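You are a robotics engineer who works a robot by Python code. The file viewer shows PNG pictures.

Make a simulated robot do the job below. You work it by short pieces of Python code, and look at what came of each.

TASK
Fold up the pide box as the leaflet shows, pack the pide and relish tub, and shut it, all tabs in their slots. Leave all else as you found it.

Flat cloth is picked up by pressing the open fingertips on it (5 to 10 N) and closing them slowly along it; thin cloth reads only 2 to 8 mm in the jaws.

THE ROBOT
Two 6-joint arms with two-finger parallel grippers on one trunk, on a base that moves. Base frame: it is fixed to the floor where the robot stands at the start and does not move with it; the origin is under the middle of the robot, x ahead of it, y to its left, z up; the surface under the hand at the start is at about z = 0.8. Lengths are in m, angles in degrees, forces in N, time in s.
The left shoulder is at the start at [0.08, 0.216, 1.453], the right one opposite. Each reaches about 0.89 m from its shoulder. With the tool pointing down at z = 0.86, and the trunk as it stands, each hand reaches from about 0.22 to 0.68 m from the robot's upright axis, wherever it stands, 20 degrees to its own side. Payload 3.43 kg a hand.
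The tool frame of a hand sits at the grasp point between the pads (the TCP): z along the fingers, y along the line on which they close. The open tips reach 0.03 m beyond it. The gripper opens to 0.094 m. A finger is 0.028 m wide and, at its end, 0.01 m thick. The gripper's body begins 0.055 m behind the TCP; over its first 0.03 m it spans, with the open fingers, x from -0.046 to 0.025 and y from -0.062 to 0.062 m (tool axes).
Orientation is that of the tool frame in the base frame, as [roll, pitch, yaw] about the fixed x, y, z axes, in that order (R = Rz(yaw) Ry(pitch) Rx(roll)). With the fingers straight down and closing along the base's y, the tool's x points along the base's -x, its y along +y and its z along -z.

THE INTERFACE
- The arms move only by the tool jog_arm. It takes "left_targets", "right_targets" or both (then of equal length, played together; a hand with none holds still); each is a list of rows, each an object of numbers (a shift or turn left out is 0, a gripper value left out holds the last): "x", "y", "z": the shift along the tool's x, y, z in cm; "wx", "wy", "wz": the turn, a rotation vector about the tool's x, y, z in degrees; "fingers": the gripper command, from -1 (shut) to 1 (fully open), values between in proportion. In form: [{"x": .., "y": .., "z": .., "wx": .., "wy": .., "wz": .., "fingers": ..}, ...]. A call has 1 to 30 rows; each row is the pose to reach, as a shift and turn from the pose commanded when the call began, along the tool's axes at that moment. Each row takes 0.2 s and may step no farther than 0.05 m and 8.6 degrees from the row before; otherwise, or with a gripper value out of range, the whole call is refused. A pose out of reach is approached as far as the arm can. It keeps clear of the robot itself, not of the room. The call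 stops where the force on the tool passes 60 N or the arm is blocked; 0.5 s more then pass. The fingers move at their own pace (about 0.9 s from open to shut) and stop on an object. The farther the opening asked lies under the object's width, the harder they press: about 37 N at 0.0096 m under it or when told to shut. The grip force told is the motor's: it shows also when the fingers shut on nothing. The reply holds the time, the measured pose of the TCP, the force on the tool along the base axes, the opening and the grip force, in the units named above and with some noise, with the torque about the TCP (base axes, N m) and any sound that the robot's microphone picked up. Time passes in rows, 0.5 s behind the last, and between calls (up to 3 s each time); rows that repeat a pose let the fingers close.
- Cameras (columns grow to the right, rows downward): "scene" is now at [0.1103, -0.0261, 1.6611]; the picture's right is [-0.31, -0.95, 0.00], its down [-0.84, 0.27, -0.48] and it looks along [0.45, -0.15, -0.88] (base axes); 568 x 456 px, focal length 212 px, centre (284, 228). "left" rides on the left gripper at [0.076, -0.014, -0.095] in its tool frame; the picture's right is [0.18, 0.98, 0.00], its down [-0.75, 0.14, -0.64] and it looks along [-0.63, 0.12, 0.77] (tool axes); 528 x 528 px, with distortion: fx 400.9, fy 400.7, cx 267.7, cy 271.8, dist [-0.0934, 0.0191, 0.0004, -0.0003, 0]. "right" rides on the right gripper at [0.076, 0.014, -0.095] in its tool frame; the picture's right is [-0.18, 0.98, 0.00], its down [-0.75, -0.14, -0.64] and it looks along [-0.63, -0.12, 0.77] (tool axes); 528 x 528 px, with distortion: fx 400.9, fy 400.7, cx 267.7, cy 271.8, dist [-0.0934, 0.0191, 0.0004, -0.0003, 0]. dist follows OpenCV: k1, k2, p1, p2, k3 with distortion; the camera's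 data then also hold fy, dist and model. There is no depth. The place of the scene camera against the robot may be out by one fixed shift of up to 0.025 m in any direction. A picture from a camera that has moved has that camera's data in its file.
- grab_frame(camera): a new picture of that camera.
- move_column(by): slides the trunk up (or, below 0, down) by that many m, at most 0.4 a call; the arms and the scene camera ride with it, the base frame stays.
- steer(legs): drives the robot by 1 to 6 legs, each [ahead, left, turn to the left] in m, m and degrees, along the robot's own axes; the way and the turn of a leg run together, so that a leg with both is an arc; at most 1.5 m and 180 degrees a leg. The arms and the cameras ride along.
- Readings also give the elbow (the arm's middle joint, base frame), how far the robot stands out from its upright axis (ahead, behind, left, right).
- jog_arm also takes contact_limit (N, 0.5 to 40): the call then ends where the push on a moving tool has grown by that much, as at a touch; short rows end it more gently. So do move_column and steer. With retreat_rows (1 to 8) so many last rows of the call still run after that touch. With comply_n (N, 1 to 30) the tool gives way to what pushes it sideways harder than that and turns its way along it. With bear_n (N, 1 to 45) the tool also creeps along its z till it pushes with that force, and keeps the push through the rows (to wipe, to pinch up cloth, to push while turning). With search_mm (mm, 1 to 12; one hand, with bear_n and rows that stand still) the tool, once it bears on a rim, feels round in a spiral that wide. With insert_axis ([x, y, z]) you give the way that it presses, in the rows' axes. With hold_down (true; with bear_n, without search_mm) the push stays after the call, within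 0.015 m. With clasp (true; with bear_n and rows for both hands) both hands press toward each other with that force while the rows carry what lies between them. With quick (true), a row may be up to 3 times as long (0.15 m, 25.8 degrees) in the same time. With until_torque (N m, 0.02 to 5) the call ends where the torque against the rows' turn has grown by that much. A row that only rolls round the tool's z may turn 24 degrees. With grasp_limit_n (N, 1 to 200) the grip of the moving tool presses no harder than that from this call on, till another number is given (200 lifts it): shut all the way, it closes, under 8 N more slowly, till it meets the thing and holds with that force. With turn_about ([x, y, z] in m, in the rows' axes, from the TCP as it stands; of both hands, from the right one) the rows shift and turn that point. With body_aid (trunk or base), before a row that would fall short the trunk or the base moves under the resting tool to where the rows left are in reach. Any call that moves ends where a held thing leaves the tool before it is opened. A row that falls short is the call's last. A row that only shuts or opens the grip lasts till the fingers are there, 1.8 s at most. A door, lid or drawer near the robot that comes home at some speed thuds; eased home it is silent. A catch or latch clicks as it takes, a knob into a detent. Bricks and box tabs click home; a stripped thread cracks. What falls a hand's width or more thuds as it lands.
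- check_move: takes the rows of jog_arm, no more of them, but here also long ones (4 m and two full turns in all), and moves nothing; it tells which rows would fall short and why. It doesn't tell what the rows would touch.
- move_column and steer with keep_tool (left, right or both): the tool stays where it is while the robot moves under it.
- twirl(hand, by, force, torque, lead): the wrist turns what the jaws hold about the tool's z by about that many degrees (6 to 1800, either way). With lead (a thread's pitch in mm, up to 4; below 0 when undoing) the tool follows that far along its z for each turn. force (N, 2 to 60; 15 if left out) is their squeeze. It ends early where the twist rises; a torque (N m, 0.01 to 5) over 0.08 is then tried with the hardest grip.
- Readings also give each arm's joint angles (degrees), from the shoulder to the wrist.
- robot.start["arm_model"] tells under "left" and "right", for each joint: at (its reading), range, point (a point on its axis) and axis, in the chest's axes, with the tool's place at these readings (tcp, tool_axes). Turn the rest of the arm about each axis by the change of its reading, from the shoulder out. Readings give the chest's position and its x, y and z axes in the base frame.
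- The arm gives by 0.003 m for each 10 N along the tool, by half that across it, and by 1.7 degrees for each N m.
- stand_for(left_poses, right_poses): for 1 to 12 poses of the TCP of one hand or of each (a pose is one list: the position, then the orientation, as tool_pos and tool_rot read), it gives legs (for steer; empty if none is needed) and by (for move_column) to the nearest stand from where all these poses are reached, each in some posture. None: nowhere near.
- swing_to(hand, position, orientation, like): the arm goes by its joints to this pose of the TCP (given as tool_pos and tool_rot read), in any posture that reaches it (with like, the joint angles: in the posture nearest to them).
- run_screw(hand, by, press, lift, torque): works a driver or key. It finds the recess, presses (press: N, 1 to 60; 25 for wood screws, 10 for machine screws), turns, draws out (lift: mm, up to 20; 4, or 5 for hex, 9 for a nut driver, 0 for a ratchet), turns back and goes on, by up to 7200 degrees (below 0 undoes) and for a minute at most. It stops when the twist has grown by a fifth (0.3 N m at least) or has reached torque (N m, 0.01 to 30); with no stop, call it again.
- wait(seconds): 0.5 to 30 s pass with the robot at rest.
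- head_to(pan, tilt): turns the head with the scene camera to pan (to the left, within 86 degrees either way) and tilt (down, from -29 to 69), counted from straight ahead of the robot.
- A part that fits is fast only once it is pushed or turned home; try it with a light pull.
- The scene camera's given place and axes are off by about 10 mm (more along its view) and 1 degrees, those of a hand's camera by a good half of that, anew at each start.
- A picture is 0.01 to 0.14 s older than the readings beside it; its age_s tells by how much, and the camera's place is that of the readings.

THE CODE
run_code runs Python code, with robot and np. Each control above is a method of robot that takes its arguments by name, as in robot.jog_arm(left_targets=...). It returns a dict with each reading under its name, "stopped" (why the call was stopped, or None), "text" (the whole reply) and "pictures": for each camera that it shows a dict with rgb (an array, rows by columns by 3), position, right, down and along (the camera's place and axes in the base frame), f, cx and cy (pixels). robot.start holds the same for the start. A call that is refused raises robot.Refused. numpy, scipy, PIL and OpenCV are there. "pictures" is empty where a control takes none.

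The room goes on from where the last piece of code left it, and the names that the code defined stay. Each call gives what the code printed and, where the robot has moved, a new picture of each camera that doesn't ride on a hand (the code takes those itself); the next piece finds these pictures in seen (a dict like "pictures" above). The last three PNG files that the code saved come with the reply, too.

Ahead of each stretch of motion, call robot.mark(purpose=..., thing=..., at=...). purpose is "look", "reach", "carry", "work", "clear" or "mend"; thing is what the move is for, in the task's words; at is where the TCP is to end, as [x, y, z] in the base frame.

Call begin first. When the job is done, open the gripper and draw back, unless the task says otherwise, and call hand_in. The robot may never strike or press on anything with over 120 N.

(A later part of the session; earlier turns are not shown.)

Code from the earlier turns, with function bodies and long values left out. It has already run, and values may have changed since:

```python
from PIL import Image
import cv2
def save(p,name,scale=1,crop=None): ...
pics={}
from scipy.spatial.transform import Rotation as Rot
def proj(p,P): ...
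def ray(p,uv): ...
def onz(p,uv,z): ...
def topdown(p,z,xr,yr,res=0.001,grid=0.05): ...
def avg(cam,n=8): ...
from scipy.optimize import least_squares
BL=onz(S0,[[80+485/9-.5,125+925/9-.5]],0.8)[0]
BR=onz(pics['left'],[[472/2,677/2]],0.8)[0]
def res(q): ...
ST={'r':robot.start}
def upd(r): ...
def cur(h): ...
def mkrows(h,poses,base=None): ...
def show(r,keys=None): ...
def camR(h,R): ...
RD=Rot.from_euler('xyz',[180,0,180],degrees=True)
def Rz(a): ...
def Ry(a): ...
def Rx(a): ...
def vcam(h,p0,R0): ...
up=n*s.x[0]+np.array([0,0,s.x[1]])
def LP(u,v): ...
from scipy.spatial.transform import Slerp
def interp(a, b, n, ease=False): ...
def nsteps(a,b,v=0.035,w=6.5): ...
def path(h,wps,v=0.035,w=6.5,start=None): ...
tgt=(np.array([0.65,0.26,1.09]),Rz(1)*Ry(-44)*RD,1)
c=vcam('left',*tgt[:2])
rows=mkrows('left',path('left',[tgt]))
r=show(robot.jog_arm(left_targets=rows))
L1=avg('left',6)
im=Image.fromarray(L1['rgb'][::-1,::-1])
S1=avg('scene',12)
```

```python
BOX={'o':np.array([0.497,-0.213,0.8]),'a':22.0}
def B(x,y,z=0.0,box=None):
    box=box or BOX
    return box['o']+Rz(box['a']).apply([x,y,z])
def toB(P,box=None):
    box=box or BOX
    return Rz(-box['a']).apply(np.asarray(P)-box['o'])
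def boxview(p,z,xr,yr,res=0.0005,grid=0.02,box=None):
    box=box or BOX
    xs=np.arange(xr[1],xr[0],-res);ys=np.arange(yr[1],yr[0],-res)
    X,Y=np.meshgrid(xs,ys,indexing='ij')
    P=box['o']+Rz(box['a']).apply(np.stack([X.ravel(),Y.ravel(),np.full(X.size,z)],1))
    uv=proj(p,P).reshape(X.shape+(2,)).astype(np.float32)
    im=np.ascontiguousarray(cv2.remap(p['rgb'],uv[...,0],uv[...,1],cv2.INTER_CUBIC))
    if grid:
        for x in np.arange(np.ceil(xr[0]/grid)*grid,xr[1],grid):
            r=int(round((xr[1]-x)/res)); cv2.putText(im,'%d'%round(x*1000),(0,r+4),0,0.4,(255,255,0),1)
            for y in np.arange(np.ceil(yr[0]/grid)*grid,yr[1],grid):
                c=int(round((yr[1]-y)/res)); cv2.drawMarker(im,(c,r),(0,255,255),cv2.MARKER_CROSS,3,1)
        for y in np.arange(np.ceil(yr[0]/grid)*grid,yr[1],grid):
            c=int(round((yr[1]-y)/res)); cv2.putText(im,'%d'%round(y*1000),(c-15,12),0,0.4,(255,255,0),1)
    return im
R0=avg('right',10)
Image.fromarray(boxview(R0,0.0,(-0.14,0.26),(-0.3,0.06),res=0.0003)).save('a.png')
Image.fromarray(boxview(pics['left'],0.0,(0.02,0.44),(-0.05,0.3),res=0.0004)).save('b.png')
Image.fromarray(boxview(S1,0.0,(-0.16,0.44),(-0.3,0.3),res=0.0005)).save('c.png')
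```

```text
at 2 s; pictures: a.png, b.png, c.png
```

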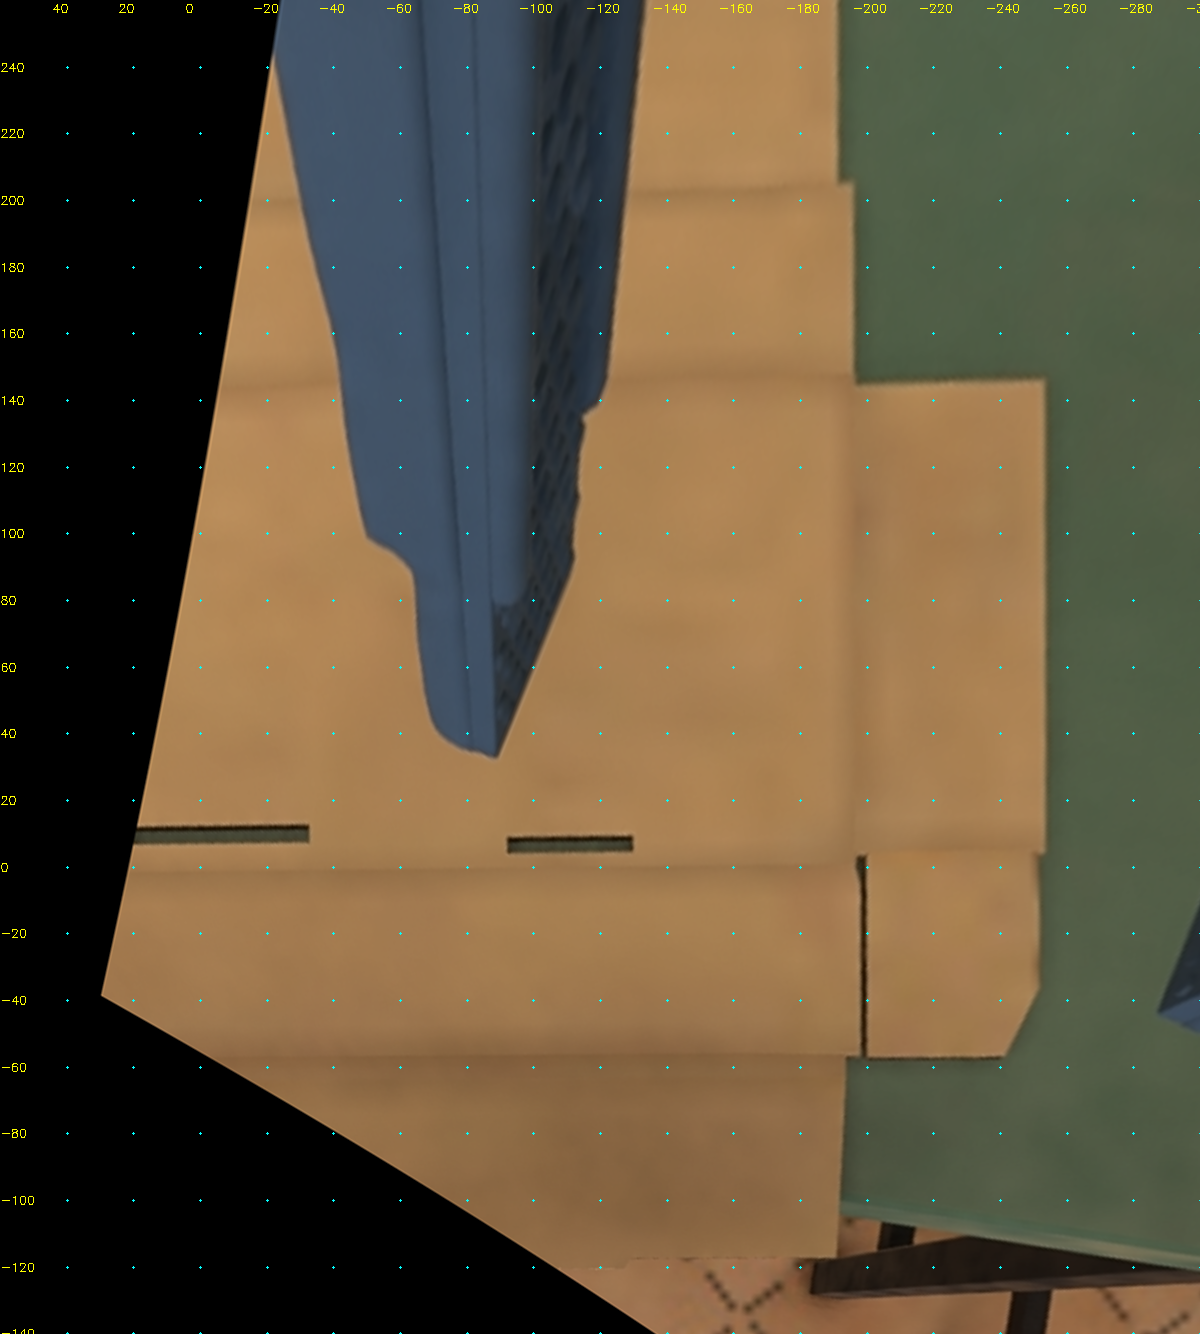

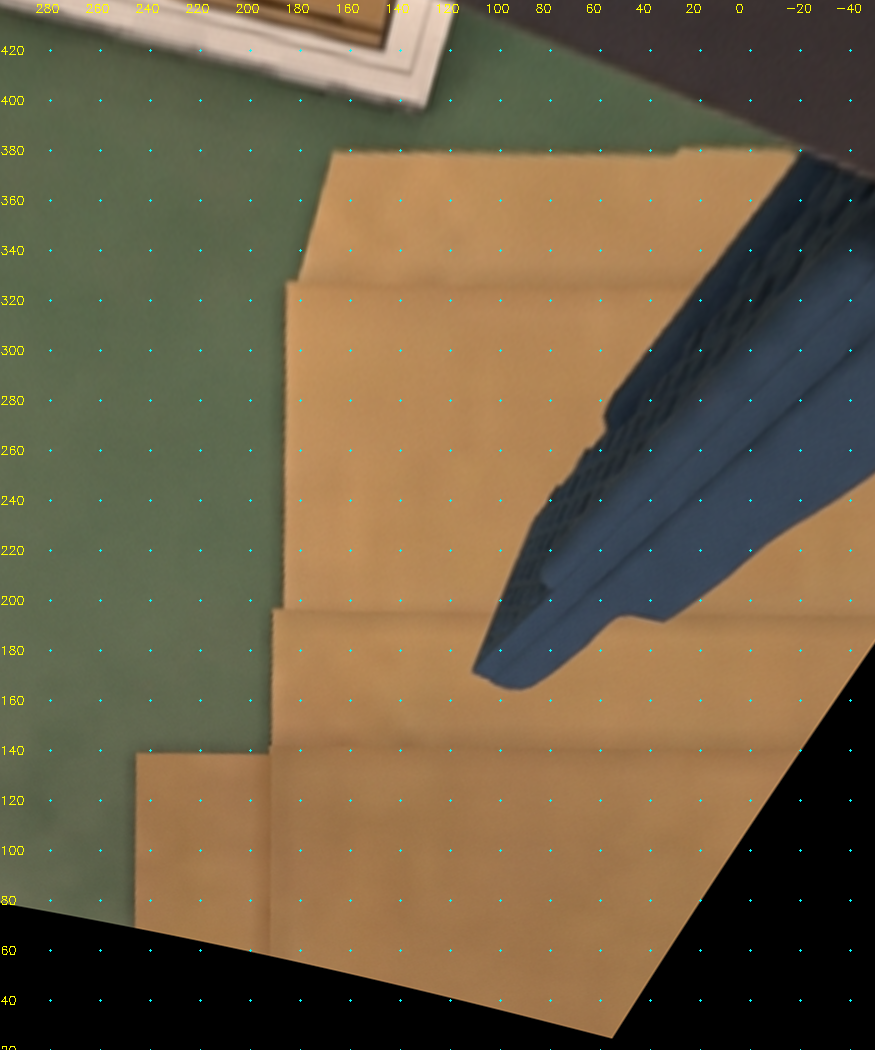

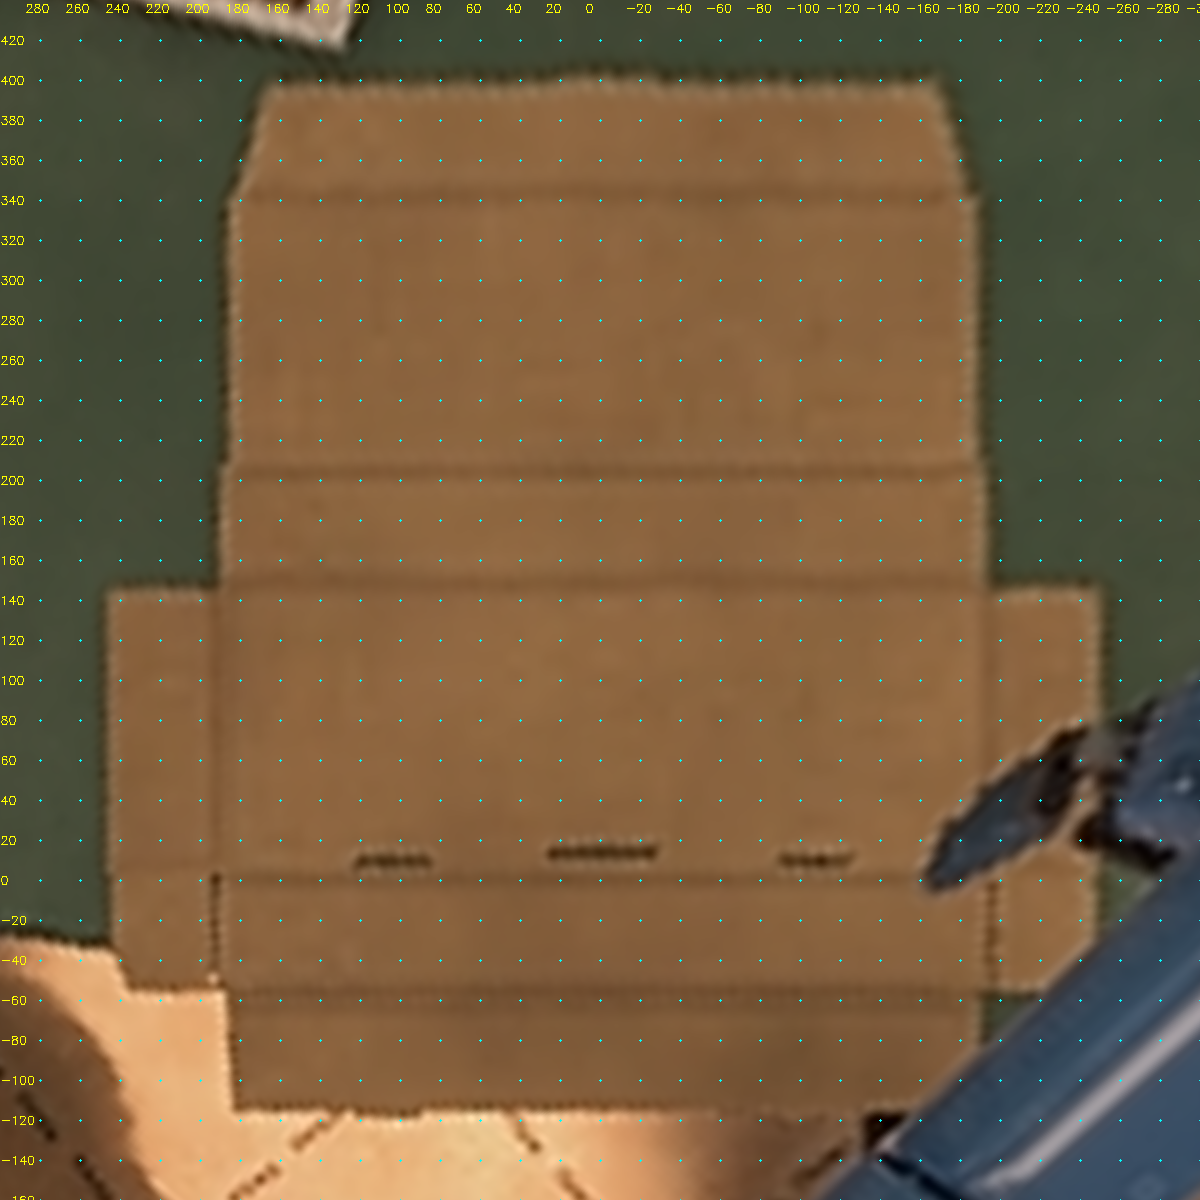

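```python
AM=robot.start['arm_model']
def fk(h,q,all=False):
    m=AM[h];R=Rot.identity();t=np.zeros(3);pts=[]
    for i in range(7):
        pt=np.array(m['point'][i]);pts.append(R.apply(pt)+t)
        ax=np.array(m['axis'][i])
        if np.linalg.norm(ax)<0.5: continue
        Ri=Rot.from_rotvec(ax/np.linalg.norm(ax)*np.radians(q[i]-m['at'][i]))
        t=R.apply(pt-Ri.apply(pt))+t;R=R*Ri
    p=R.apply(m['tcp'])+t
    Rt=R*Rot.from_matrix(np.array(m['tool_axes']).T)
    return (p,Rt,pts) if all else (p,Rt)
def ik(h,P,R,stand,q0=None):
    # stand: x,y,heading,chest z
    Rs=Rz(stand[2]);p=Rs.inv().apply(np.asarray(P)-[stand[0],stand[1],stand[3]]);Rr=Rs.inv()*R
    m=AM[h];idx=[0,1,3,4,5,6];rg=np.array(m['range'])[idx]
    q0=np.array(q0 if q0 is not None else m['at'])
    def f(x):
        q=np.zeros(7);q[idx]=x;a,b=fk(h,q)
        return np.r_[(a-p)*1000,(b*Rr.inv()).as_rotvec(degrees=True)*3]
    s=least_squares(f,np.clip(q0[idx],rg[:,0]+.1,rg[:,1]-.1),bounds=(rg[:,0],rg[:,1]))
    q=np.zeros(7);q[idx]=s.x
    pts=fk(h,q,True)[2]
    return q.round(0),round(float(np.linalg.norm(s.fun)),1),pts[3].round(2),pts[5].round(2)
print(fk('left',ST['r']['left_joint angles'])[0]+ST['r']['chest position'],ST['r']['left_tool_pos'])
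RB=Rz(22)*RD
for D,cz in [(0.47,1.35),(0.43,1.35)]:
    o=B(-D,0);st=[o[0],o[1],22,cz];print(D,cz,st)
    print('side',ik('left',B(0.07,0.21,0.03),RB,st))
    print('ear',ik('left',B(0.01,0.16,0.05),Rz(115)*RB,st))
    print('hold',ik('right',B(0.125,-0.04,0.03),RB,st))
    print('hook',ik('left',B(-0.12,0.06,0.0),Rz(22)*Ry(-45)*RD,st))
    print('hook2',ik('left',B(-0.12,0.06,0.0),Rz(22-30)*Ry(-55)*RD,st))
    print('pinch',ik('left',B(0.0,0.107,0.04),Rz(-90)*RB,st))
    print('pide',ik('right',[0.83,-0.52,0.85],Rz(14)*RD,st))
for uv in [(415,208),(321,119)]: print(onz(S1,[uv],0.8),onz(S1,[uv],0.9))
```

```text
[0.64872105 0.2568316  1.0931164 ] [0.6487, 0.2567, 1.0919]
0.47 1.35 [np.float64(0.061223588353609915), np.float64(-0.38906509890547863), 22, 1.35]
side (array([  -1.,   17.,    0.,   83.,    0., -100.,    1.]), 0.0, array([ 0.22,  0.21, -0.34]), array([ 0.54,  0.21, -0.31]))
ear (array([  -8.,    8.,    0.,   99.,    0., -107.,  123.]), 0.0, array([ 0.17,  0.2 , -0.35]), array([ 0.48,  0.16, -0.29]))
hold (array([-19.,  33.,   0.,  59.,   0., -91.,  19.]), 0.0, array([ 0.29, -0.14, -0.29]), array([ 0.59, -0.04, -0.31]))
hook (array([-51., -24.,   0., 110., -39., -61.,  63.]), 0.0, array([ 0.01,  0.3 , -0.35]), array([ 0.21,  0.06, -0.41]))
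hook2 (array([-30., -32.,   0., 109.,   0., -23.,  -0.]), 0.0, array([-0.06,  0.29, -0.33]), array([ 0.2 ,  0.14, -0.43]))
pinch (array([ -16.,    8.,    0.,   97.,    0., -105.,  -74.]), 0.0, array([ 0.17,  0.19, -0.35]), array([ 0.47,  0.11, -0.3 ]))
pide (array([ 18.,  55.,   0.,  20.,   0., -75., -10.]), 0.0, array([ 0.38, -0.32, -0.18]), array([ 0.66, -0.41, -0.29]))
0.43 1.35 [np.float64(0.09831094253628142), np.float64(-0.37408083516884216), 22, 1.35]
side (array([  -1.,   11.,    0.,   92.,    0., -103.,    1.]), 0.0, array([ 0.18,  0.21, -0.35]), array([ 0.5 ,  0.21, -0.31]))
ear (array([  -9.,    2.,    0.,  106.,    0., -108.,  124.]), 0.0, array([ 0.13,  0.21, -0.36]), array([ 0.44,  0.16, -0.29]))
hold (array([-20.,  25.,   0.,  71.,   0., -96.,  20.]), 0.0, array([ 0.26, -0.15, -0.31]), array([ 0.55, -0.04, -0.31]))
hook (array([-61., -28.,   0., 112., -43., -66.,  73.]), 0.0, array([ 0.01,  0.33, -0.34]), array([ 0.17,  0.06, -0.41]))
hook2 (array([-40., -36.,   0., 111., -23., -22.,  27.]), 0.0, array([-0.06,  0.34, -0.31]), array([ 0.16,  0.14, -0.43]))
pinch (array([ -17.,    2.,    0.,  104.,    0., -107.,  -73.]), 0.0, array([ 0.13,  0.2 , -0.36]), array([ 0.43,  0.11, -0.3 ]))
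pide (array([ 20.,  40.,   0.,  50.,   0., -89., -12.]), 0.0, array([ 0.32, -0.3 , -0.25]), array([ 0.62, -0.41, -0.29]))
[[ 0.46289751 -0.81003625  0.8       ]] [[ 0.42195018 -0.71900893  0.9       ]]
[[ 1.23502256 -0.63971813  0.8       ]] [[ 1.10440793 -0.56846994  0.9       ]]
at 2 s; pictures: none, as the robot has not moved
```

```python
def leg_to(x,y,hd):
    rx,ry,rh=ST['r']['robot x, y, heading']
    d=Rz(-rh).apply([x-rx,y-ry,0])[:2];th=np.radians(hd-rh)
    if abs(th)>1e-3:
        V=np.array([[np.sin(th),-(1-np.cos(th))],[1-np.cos(th),np.sin(th)]])/th
        d=np.linalg.solve(V,d)
    return [float(d[0]),float(d[1]),float(hd-rh)]
o=B(-0.46,0);lg=leg_to(o[0],o[1],22);print(o,lg)
robot.mark(purpose='reach',thing='pide box side walls',at=B(0.07,0.21,0.03).tolist())
r=show(robot.steer(legs=[lg]));print(r['robot x, y, heading'],r['stands out'],r['chest position'])
```

```text
[ 0.07049543 -0.38531903  0.8       ] [-0.005714881508259385, -0.3969168503371677, 22.0]
t 5.5 stopped: None
  left [0.5695, 0.106, 1.0937] [179.9, 43.7, -156.1] F [0.0, 0.4, 0.9] T [-0.01, 0.01, 0.02] op 0.0941 gf 0.0 J [5.2, 16.0, 0.0, 104.0, 3.1, -76.4, -3.9]
  right [0.6569, -0.5256, 0.9718] [179.9, 0.0, -157.1] F [0.3, 0.1, -0.1] T [0.02, -0.03, -0.02] op 0.0942 gf 0.0 J [19.6, 12.6, 0.0, 96.8, 0.0, -109.4, -19.6]
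[0.0725, -0.3827, 22.7] [0.681, 0.355, 0.356, 0.422] [0.074, -0.3838, 1.4524]
at 6 s; pictures: scene
```

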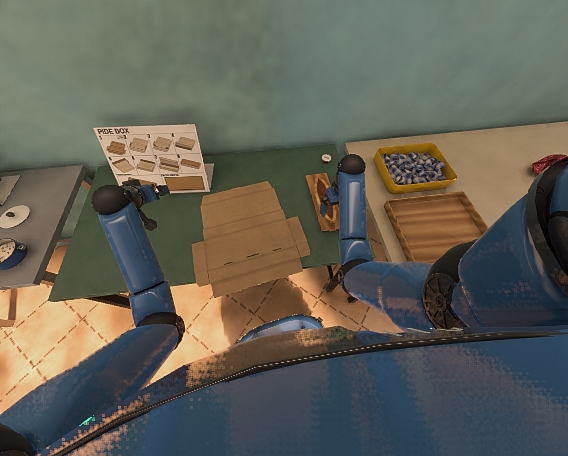

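```python
R2=avg('right',6);S2=avg('scene',10)
def both(wl,wr,v=0.035,w=6.5):
    a={'left':cur('left'),'right':cur('right')};out={'left':[],'right':[]}
    for bl,br in zip(wl,wr):
        n=max(nsteps(a['left'],bl,v,w),nsteps(a['right'],br,v,w))
        out['left']+=interp(a['left'],bl,n);out['right']+=interp(a['right'],br,n)
        a={'left':bl,'right':br}
    return dict(left_targets=mkrows('left',out['left']),right_targets=mkrows('right',out['right']))
kw=both([(B(0.06,0.212,0.205),RB,1)],[(B(0.06,-0.215,0.205),RB,1)])
print(robot.check_move(**kw)['text'])
robot.mark(purpose='reach',thing='pide box side walls',at=B(0.06,0.212,0.105).tolist())
r=show(robot.jog_arm(**kw))
L3=avg('left',6);R3=avg('right',6)
r=show(robot.move_column(by=-0.1));print(r['chest position'])
L4=avg('left',6);R4=avg('right',6)
Image.fromarray(np.vstack([np.hstack([L3['rgb'][::-1,::-1],R3['rgb'][::-1,::-1]]),np.hstack([L4['rgb'][::-1,::-1],R4['rgb'][::-1,::-1]])])).resize((1584,1584),Image.LANCZOS).save('a.png')
save(R2,'b.png',2)
```

```text
every row is in reach
t 7.5 stopped: None
  left [0.473, 0.0084, 1.0051] [179.9, 0.0, -158.1] F [0.2, 0.4, 0.1] T [-0.01, -0.03, -0.01] op 0.0941 gf 0.1 J [-1.5, 16.1, 0.0, 97.7, 0.0, -113.9, 0.4]
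  right [0.6323, -0.387, 1.0041] [-179.7, 0.0, -158.1] F [-0.4, -0.1, 0.3] T [0.03, -0.01, 0.01] op 0.0942 gf 0.1 J [0.9, 14.9, 0.0, 99.7, -0.4, -114.7, 0.0]
  > left joints allow a turn about the tool's z of: [170.0, -170.0]
  > right joints allow a turn about the tool's z of: [170.0, -170.0]
t 9.3 stopped: None
  left [0.4735, 0.0094, 0.905] [-180.0, 0.0, -158.1] F [-0.1, -0.7, 0.0] T [0.0, 0.02, 0.01] op 0.0941 gf 0.0 J [-1.5, 16.1, 0.0, 97.3, 0.0, -113.3, 0.4]
  right [0.6323, -0.3884, 0.9065] [-179.7, 0.0, -158.1] F [-0.2, 0.6, 0.3] T [0.01, -0.01, 0.01] op 0.0942 gf 0.1 J [0.9, 14.8, 0.0, 99.3, -0.3, -114.1, 0.0]
[0.0723, -0.3828, 1.3565]
at 9 s; pictures: scene, a.png, b.png
```

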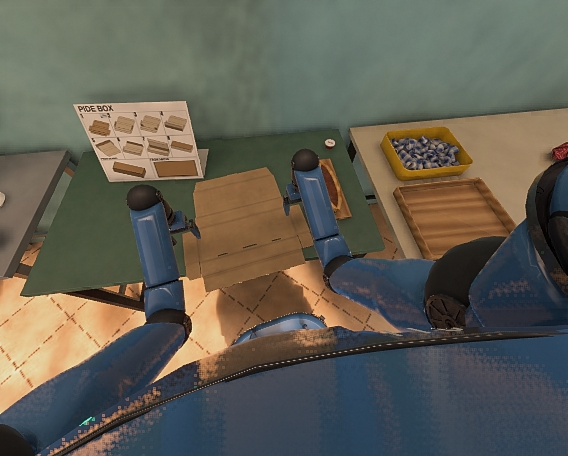

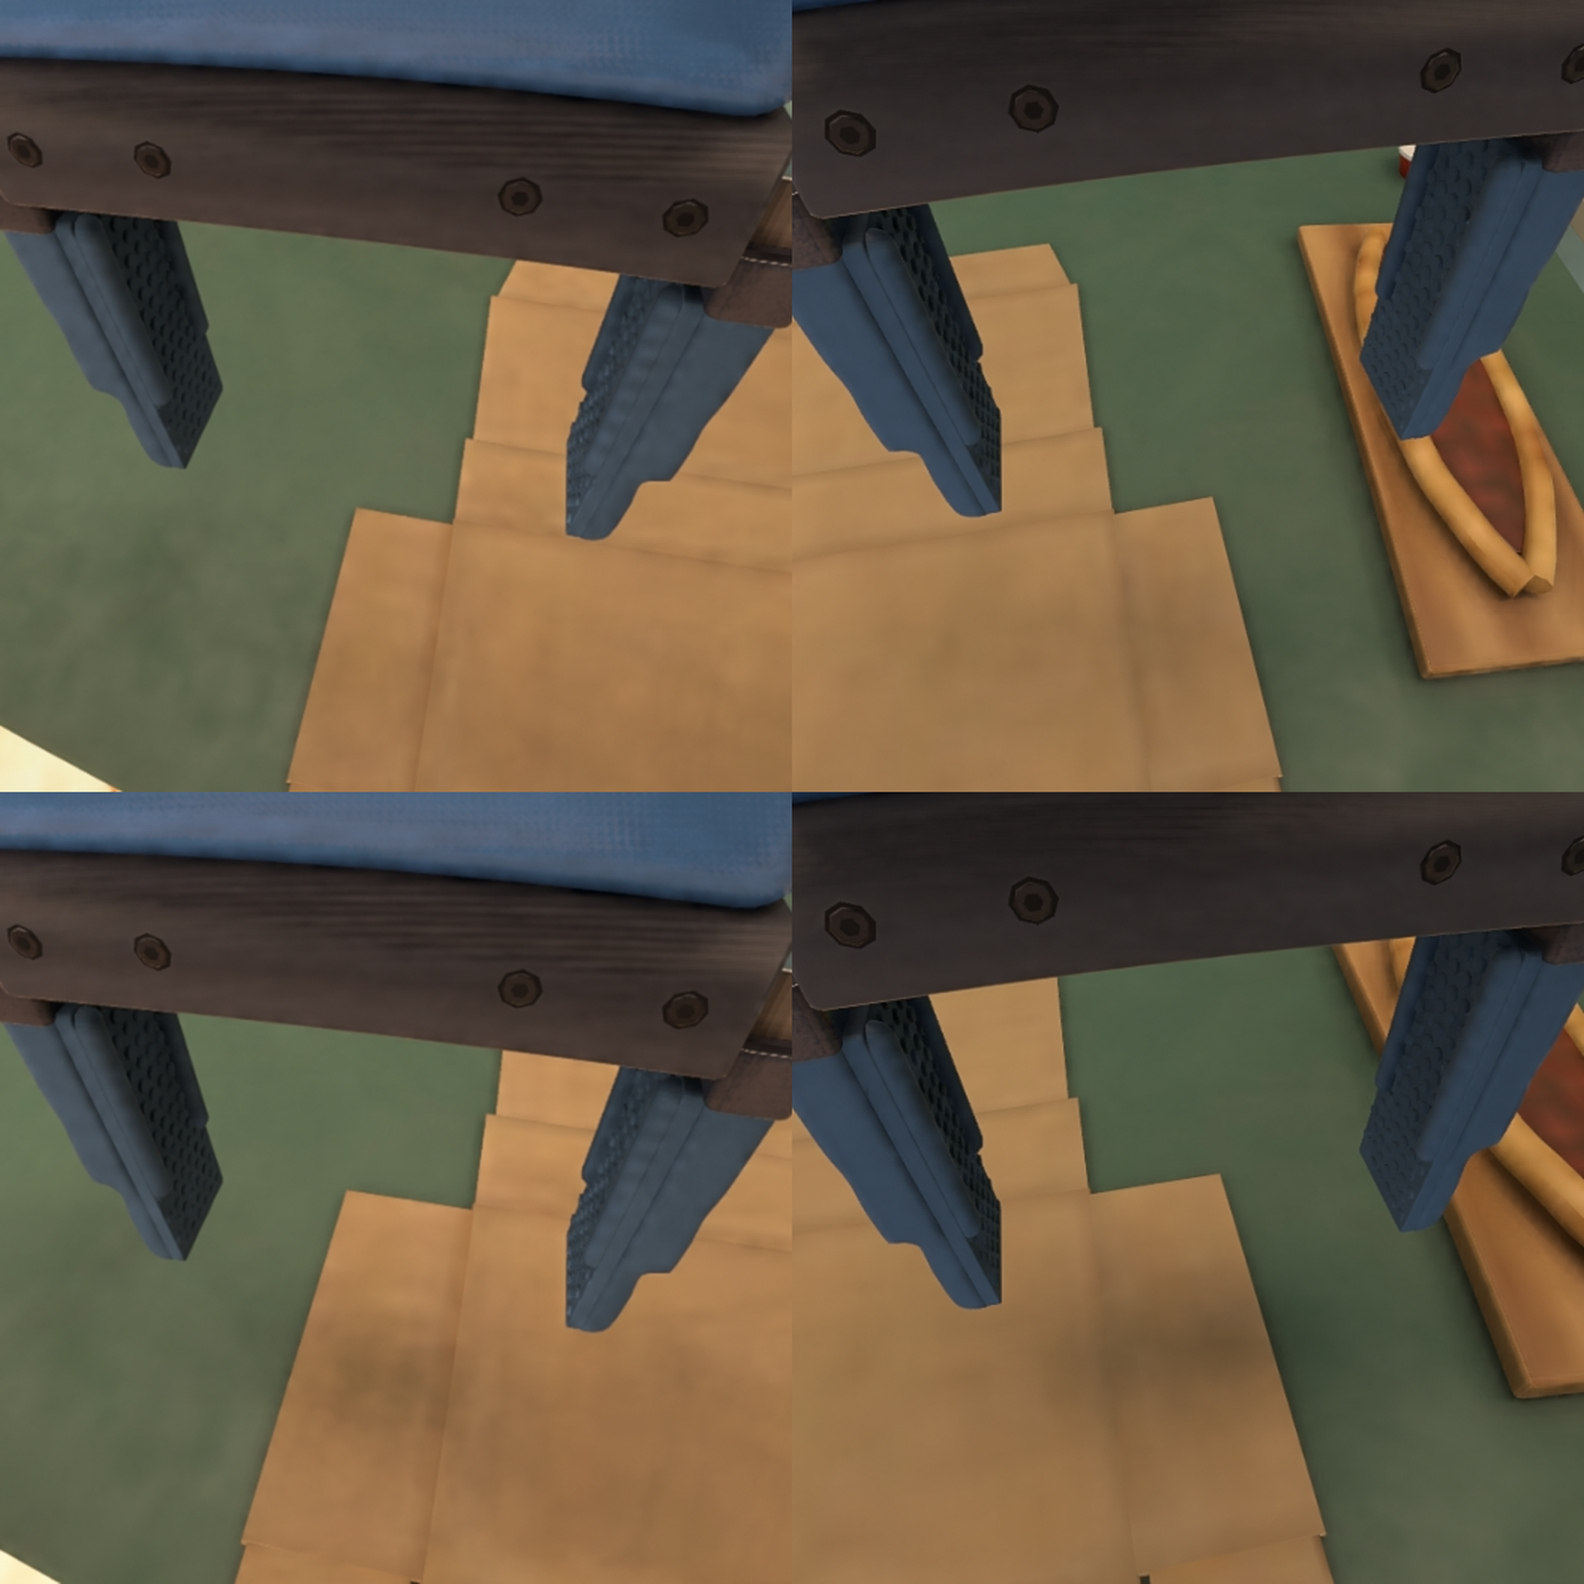

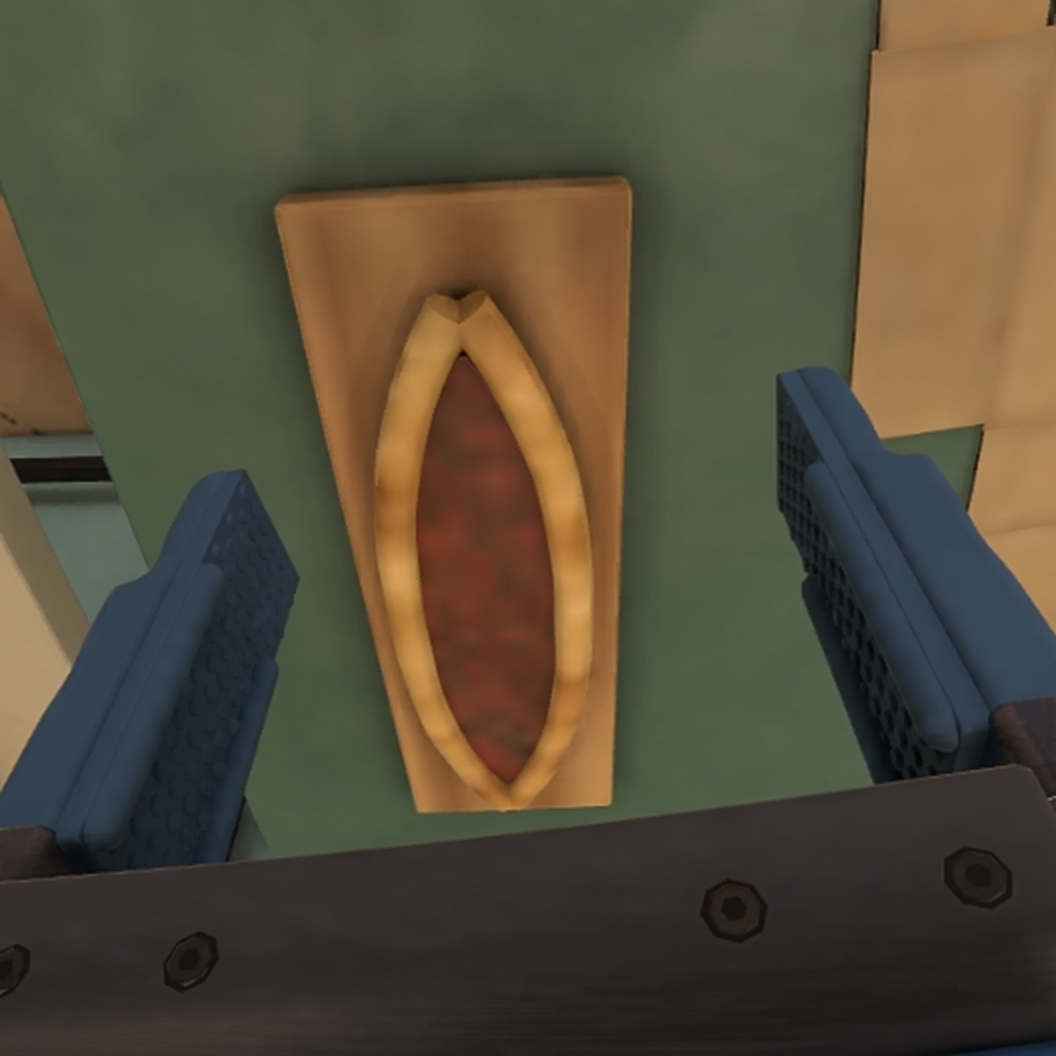

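```python
def unflip(X,Y,ox,oy,s=1.5): return [527-((X-ox+0.5)/s-0.5),527-((Y-oy+0.5)/s-0.5)]
def un2(X,Y): return [(X+.5)/2-.5,(Y+.5)/2-.5]
L0=pics['left']
obs=[]
for k,(X,Y) in dict(A=(356.5,508),B=(452,524),C=(466,438),D=(492,295),E=(287,782)).items(): obs.append(('left',L3,k,1,unflip(X,Y,0,0)))
for k,(X,Y) in dict(A=(1213,497),B=(1114.5,514),C=(1102,427),D=(1077,283.5),E=(1282,776),F=(1049,243)).items(): obs.append(('right',R3,k,-1,unflip(X,Y,792,0)))
for k,(X,Y) in dict(A=(347,1190),B=(472,1210),C=(487,1114),E=(241.5,1543)).items(): obs.append(('left',L4,k,1,unflip(X,Y,0,792)))
for k,(X,Y) in dict(A=(1221,1174),B=(1090,1194),C=(1078,1097),E=(1326,1535)).items(): obs.append(('right',R4,k,-1,unflip(X,Y,792,792)))
for k,(X,Y) in dict(A=(598,204),B=(464,230),C=(493,360),D=(540,581),F=(527,650)).items(): obs.append(('left',L0,k,1,un2(X,Y)))
for k,(X,Y) in dict(A=(562,695),B=(659,654),C=(709,717),E=(385,511)).items(): obs.append(('right',R0,k,-1,un2(X,Y)))
for k,(X,Y) in dict(E=(872,51),B=(982,425)).items(): obs.append(('right',R2,k,-1,un2(X,Y)))
fobs=[('left',-1,1,un2(301,343)),('left',1,1,un2(809,431)),('left',1,-1,un2(759,540)),('right',1,1,un2(778,375)),('right',-1,1,un2(244,469)),('right',-1,-1,un2(299,579))]
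CT={}
for h,sg in [('left',1),('right',-1)]:
    CT[h]=dict(pics[h]);CT[h].update(position=np.array([0.0762,-0.0143*sg,-0.0946]),right=np.array([0.1844*sg,0.9828,0]),down=np.array([-0.7539,0.1413*sg,-0.6416]),along=np.array([-0.6305,0.1185*sg,0.7671]))
def corr(p,e):
    M=np.stack([p['right'],p['down'],p['along']],1)
    q=dict(p);q['position']=p['position']+M@e[:3]
    M2=M@Rot.from_rotvec(e[3:6]).as_matrix()
    q['right'],q['down'],q['along']=M2[:,0],M2[:,1],M2[:,2];return q
def model(x):
    ox,oy,oz,a,hw,H,W,xc,xd,yd,xf,yf=x[12:24]
    pts=dict(A=(W,hw+H),B=(W,hw),C=(xc,hw),D=(xd,yd),E=(0.003,hw+H),F=(xf,yf))
    return dict(o=np.array([ox,oy,oz]),a=a),pts
def resid(x):
    E={'left':x[:6],'right':x[6:12]};box,pts=model(x);r=[]
    for h,p,k,sg,uv in obs:
        r+=list((proj(corr(p,E[h]),B(pts[k][0],sg*pts[k][1],0,box))[0]-uv)/1.0)
    for h,sy,sx,uv in fobs:
        r+=list((proj(corr(CT[h],E[h]),[x[26]+sx*x[24],sy*0.047,x[25]])[0]-uv)/1.5)
    for e in E.values(): r+=list(e[:3]/0.004)+list(e[3:]/np.radians(0.5))
    r+=[(x[25]-0.03)/0.001,x[26]/0.0005]
    return np.array(r)
x0=np.r_[np.zeros(12),0.497,-0.213,0.8,22,0.193,0.055,0.143,0.2,0.335,0.187,0.39,0.168,0.012,0.03,0]
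s=least_squares(resid,x0,x_scale='jac');X=s.x
np.set_printoptions(precision=4,suppress=True,linewidth=160)
print(X[:3],np.degrees(X[3:6]),X[6:9],np.degrees(X[9:12]));print(X[12:]);print(s.fun.round(1))
print(np.sqrt(np.diag(np.linalg.inv(s.jac.T@s.jac)))[12:])
```

```text
[-0.0022 -0.0012 -0.0053] [ 0.2307 -0.1419 -0.5231] [ 0.0028 -0.0078  0.0014] [0.5827 0.2458 0.6091]
[ 0.4906 -0.2141  0.7993 21.8478  0.1877  0.0541  0.1398  0.1982  0.3305  0.183   0.3828  0.1652  0.0133  0.0298 -0.0005]
[-0.5  0.4 -1.1 -0.4  0.2 -0.3  0.4 -0.3 -0.4 -0.6  1.6 -0.3  1.5 -0.1  0.8 -0.   0.5  0.2  1.3 -1.4  0.  -0.1 -0.1  0.2 -0.5  0.1  1.1 -0.   0.5  0.7  1.1
  0.1 -0.2  0.4 -0.5 -0.  -0.4  1.  -0.2  0.2 -0.6  0.1  1.   0.2  0.2  0.   0.   0.1 -1.1  0.1 -1.4  0.1 -0.8  0.5 -0.7  0.8 -1.9 -0.6  0.3 -0.7 -0.5 -0.6
  0.4  0.2  0.1 -0.3  0.4  0.2 -0.1 -0.1 -0.2 -0.4 -0.5 -0.3 -1.3  0.5 -0.3 -1.   0.7 -2.   0.4  1.2  0.5  1.2 -0.2 -1. ]
[0.0006 0.0004 0.0013 0.0926 0.0005 0.0004 0.0005 0.0008 0.0014 0.0009 0.0018 0.0011 0.0003 0.0009 0.0005]
at 9 s; pictures: none, as the robot has not moved
```

```python
ECAM={'left':X[:6].copy(),'right':X[6:12].copy()}
BOX={'o':X[12:15].copy(),'a':float(X[15])}
def hc(h,n=5): return corr(avg(h,n),ECAM[h])
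# scene camera correction from blank corners
S4=avg('scene',10)
Image.fromarray(boxview(corr(R0,ECAM['right']),0.0,(-0.13,0.16),(-0.27,0.04),res=0.0003,grid=0.01)).save('a.png')
Image.fromarray(np.hstack([boxview(corr(L4,ECAM['left']),0.0,(-0.03,0.2),(0.1,0.28),res=0.0003),boxview(corr(R4,ECAM['right']),0.0,(-0.03,0.2),(-0.28,-0.1),res=0.0003)])).save('b.png')
Image.fromarray(boxview(S4,0.0,(-0.16,0.6),(-0.6,0.4),res=0.0007,grid=0.05)).save('c.png')
```

```text
at 9 s; pictures: a.png, b.png, c.png
```

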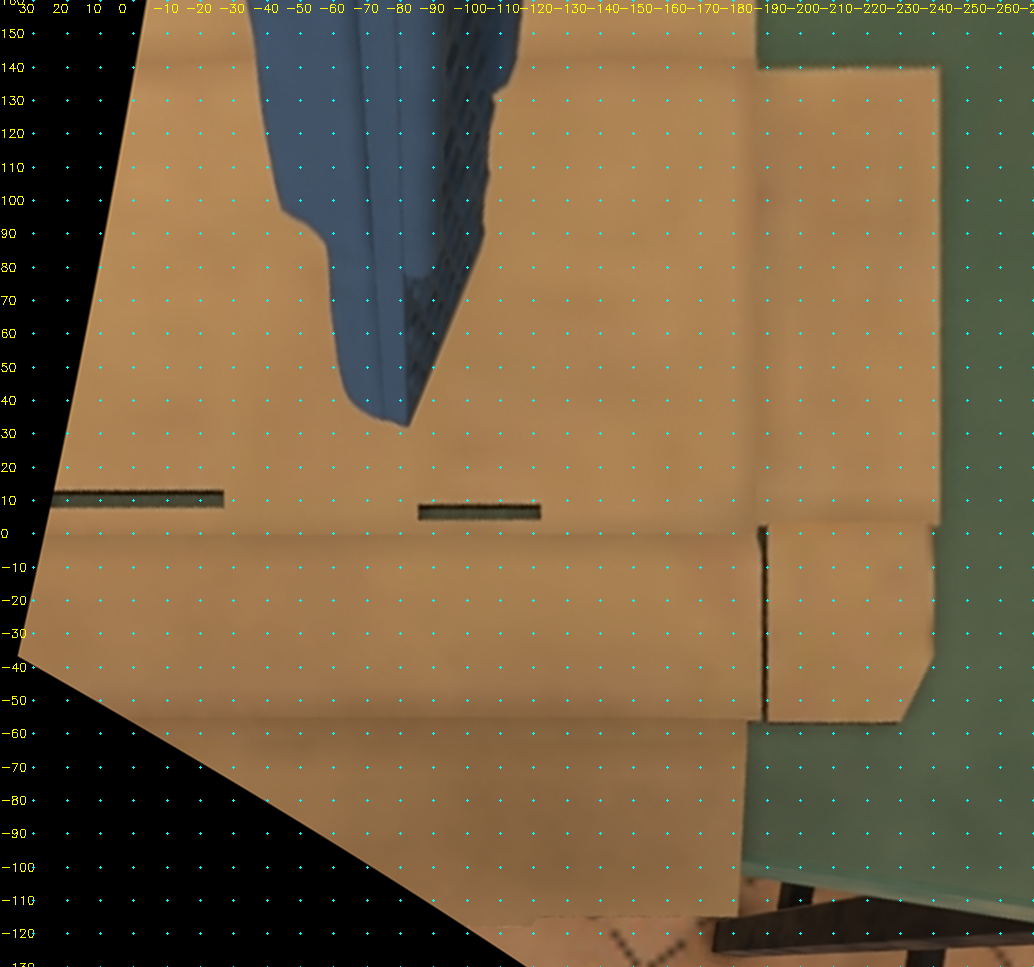

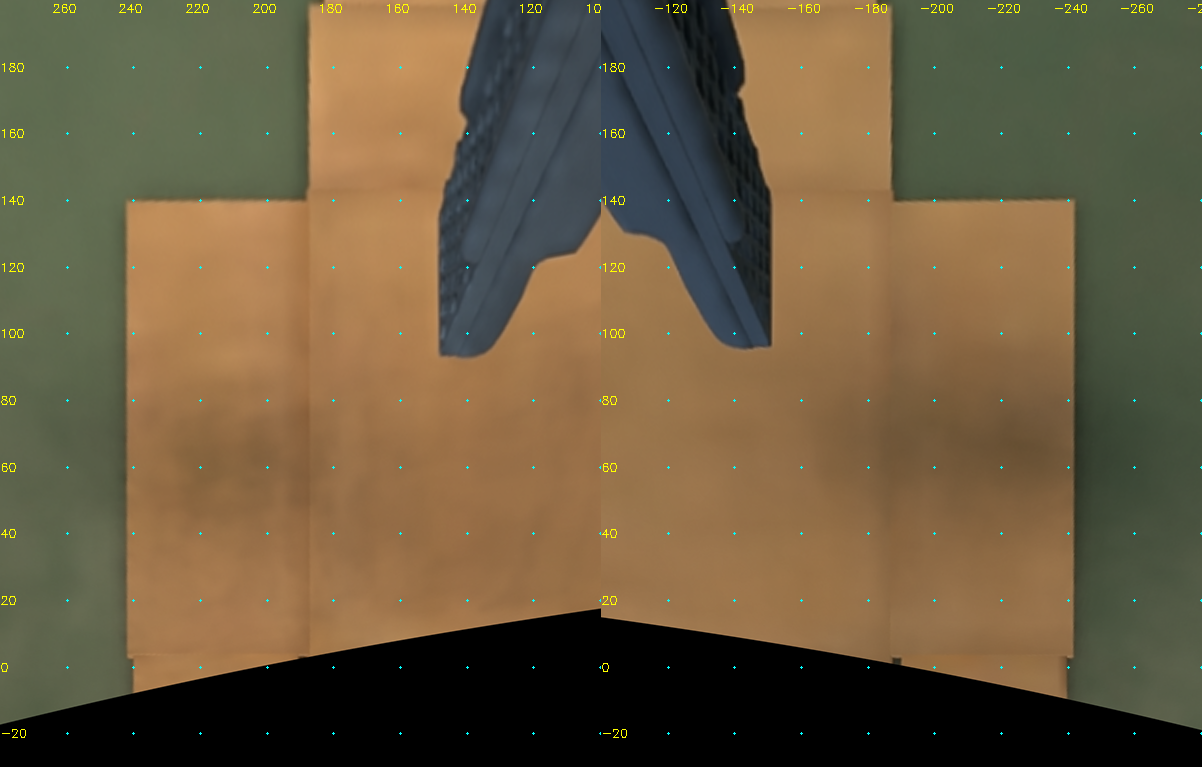

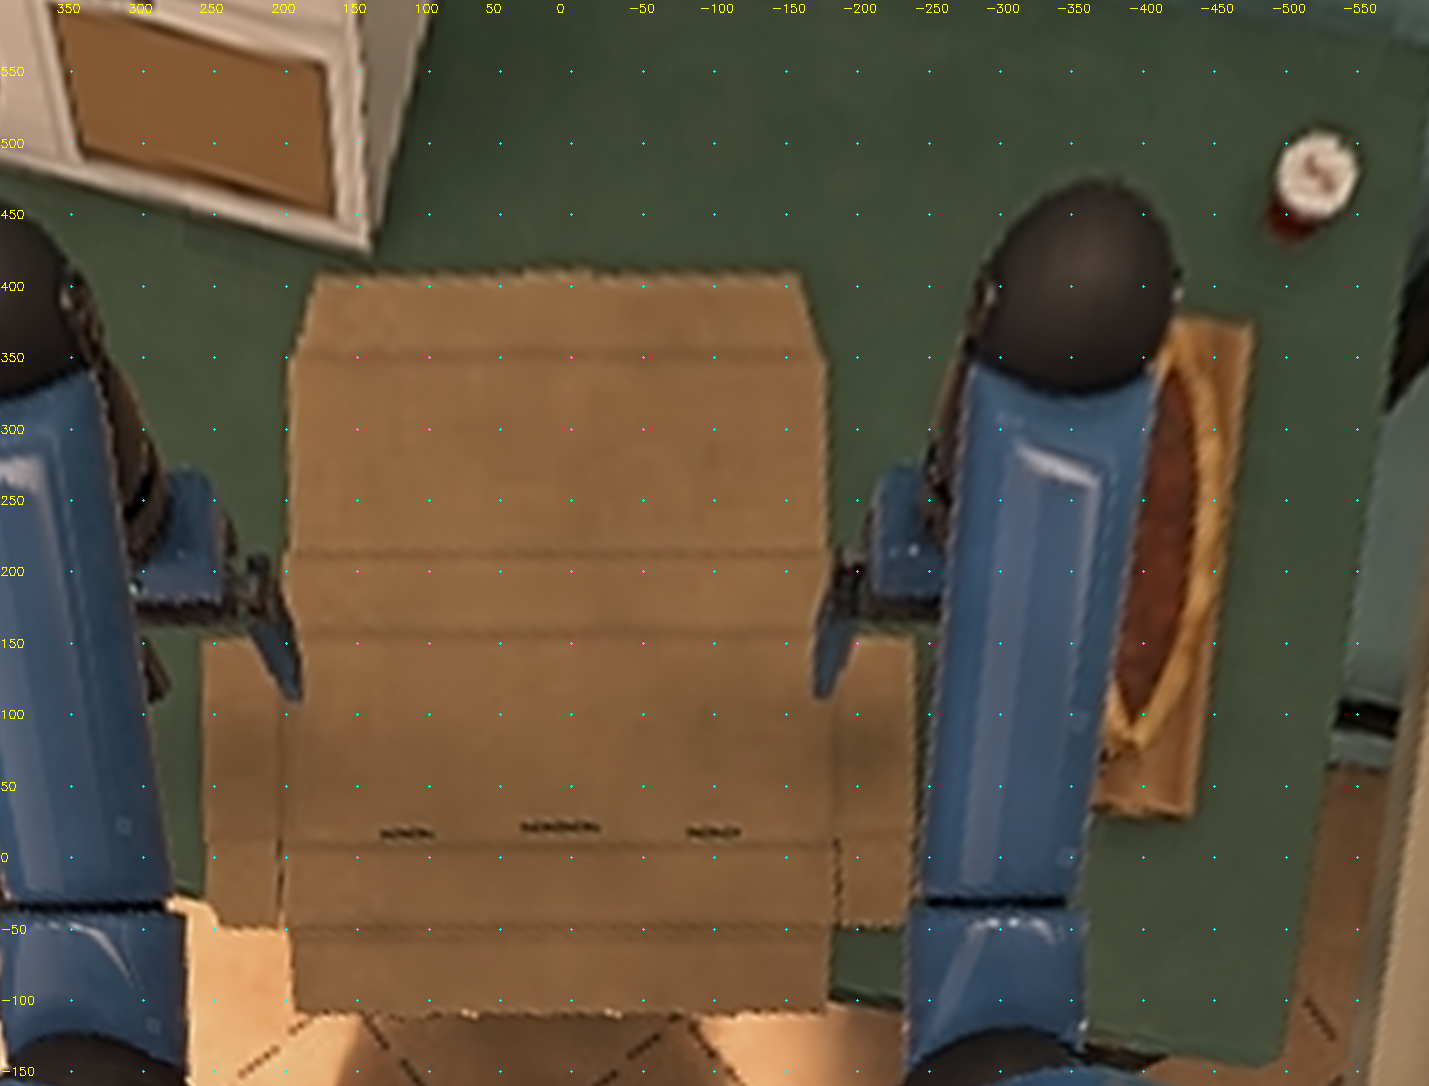

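```python
def RBx(): return Rz(BOX['a'])
def tippose(pb,Rb,tip,f=None):
    # pb: point in box frame, Rb: extra rotation in box frame applied to fingers-down, tip: point in tool frame
    R=RBx()*Rb*RD
    return (B(*pb)-R.apply(tip),R,f)
TO={'left':np.array([0,0.047,0.03]),'right':np.array([0,-0.047,0.03])}
SG={'left':1,'right':-1}
def rep(r=None,hs=('left','right'),tips=None):
    r=r or ST['r']
    for h in hs:
        p=np.array(r[h+'_tool_pos']);R=Rot.from_euler('xyz',r[h+'_tool_rot'],degrees=True)
        w=r[h+'_opening']/2
        e=(RBx().inv()*R*RD.inv()).as_euler('xyz',degrees=True)
        print(h,'tcp',(toB(p)*1000).round(1),'tip+',(toB(p+R.apply([0,w,0.03]))*1000).round(1),'tip-',(toB(p+R.apply([0,-w,0.03]))*1000).round(1),'rot',e.round(1),
              'Fb',RBx().inv().apply(r[h+'_wrist_force']).round(1),'Tb',RBx().inv().apply(r[h+'_torque']).round(2),'op',r[h+'_opening'],'gf',r[h+'_finger_force'])
def go(r,hs=('left','right')):
    upd(r);print('t',r.get('time'),'stopped:',r.get('stopped'));rep(r,hs)
    known=('time','left_','right_','trunk','robot x','stands','chest','head','left joints','right joints')
    for l in r['text'].split('\n'):
        if not l.startswith(known): print('  >',l)
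    return r
def sp(h,y,z,tilt,x=0.06): return tippose((x,SG[h]*y,z),Rx(-SG[h]*tilt),TO[h],1)
robot.mark(purpose='reach',thing='pide box side walls',at=sp('left',0.246,-0.002,1.7)[0].tolist())
kw=both([sp('left',0.247,0.02,1.7),sp('left',0.246,0.004,1.7)],[sp('right',0.247,0.02,1.7),sp('right',0.246,0.004,1.7)],v=0.03)
go(robot.jog_arm(**kw))
kw=both([sp('left',0.246,-0.005,1.7)],[sp('right',0.246,-0.005,1.7)],v=0.001)
go(robot.jog_arm(contact_limit=2.5,**kw))
def hands(name='h.png',s=1.5):
    a=hc('left',3);b=hc('right',3)
    Image.fromarray(np.hstack([a['rgb'][::-1,::-1],b['rgb'][::-1,::-1]])[130:]).resize((int(1056*s),int(398*s)),Image.LANCZOS).save(name)
    return a,b
L5,R5=hands(s=1.8)
```

```text
t 10.6 stopped: None
left tcp [ 60.1 200.7  34.7] tip+ [ 60.  246.8   3.2] tip- [ 60.1 152.7   6.2] rot [-1.8  0.1  0.1] Fb [-0.1 -0.2  0.2] Tb [-0.   -0.01  0.02] op 0.0941 gf 0.0
right tcp [  59.5 -200.5   34.3] tip+ [  59.4 -152.4    5.9] tip- [  59.6 -246.6    2.7] rot [1.9 0.  0.2] Fb [ 0.2 -0.3 -0.1] Tb [0.03 0.03 0.02] op 0.0942 gf 0.1
t 11.9 stopped: stopped in row 4 (right hand): the force on the tool changed by as much as was asked; the commanded pose now lies on the row's line, as far along as the tool got
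left tcp [ 59.7 199.7  32.8] tip+ [ 59.6 245.8   1.3] tip- [ 59.7 151.7   4.3] rot [-1.8  0.1  0.1] Fb [0.4 0.2 0. ] Tb [ 0.01  0.04 -0.01] op 0.0941 gf 0.1
right tcp [  61.  -199.4   33.2] tip+ [  60.8 -151.3    4.7] tip- [  61.2 -245.5    1.7] rot [1.8 0.1 0.3] Fb [-0.3 -0.5  1. ] Tb [-0.04  0.01  0.  ] op 0.0942 gf 0.1
  > stopped in row 4 (right hand): the force on the tool changed by as much as was asked; the commanded pose now lies on the row's line, as far along as the tool got
at 12 s; pictures: scene, h.png
```

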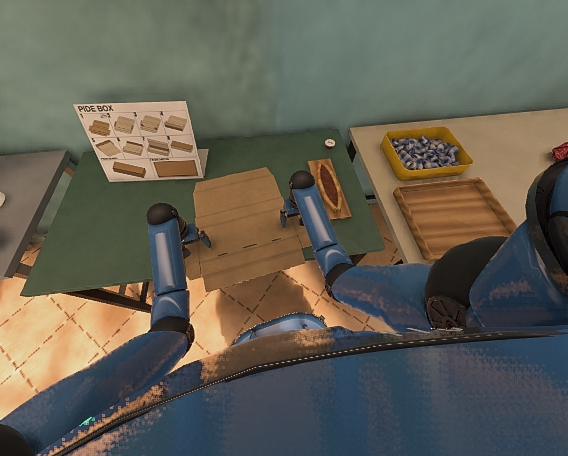

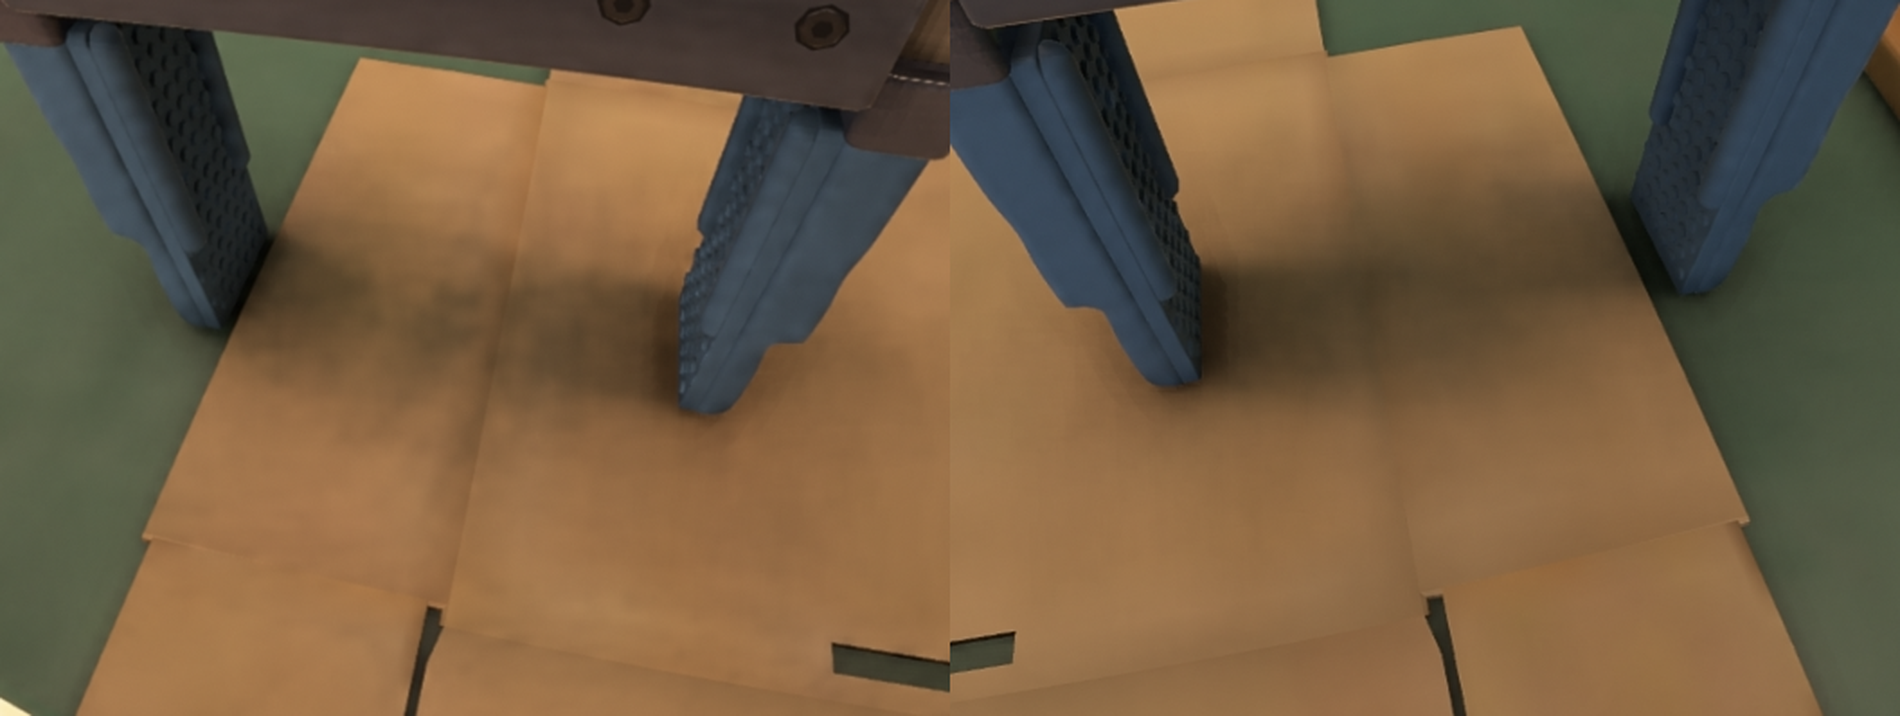

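```python
r=robot.grab_frame(camera='left');print(r.keys());print(r['text'])
a=boxview(L5,0.002,(0.0,0.15),(0.14,0.28),res=0.0002,grid=0.01);b=boxview(R5,0.002,(0.0,0.15),(-0.28,-0.14),res=0.0002,grid=0.01)
Image.fromarray(np.hstack([a,b])).save('a.png')
```

```text
dict_keys(['stopped', 'text', 'taken', 'pictures'])
taken
at 12 s; pictures: a.png
```

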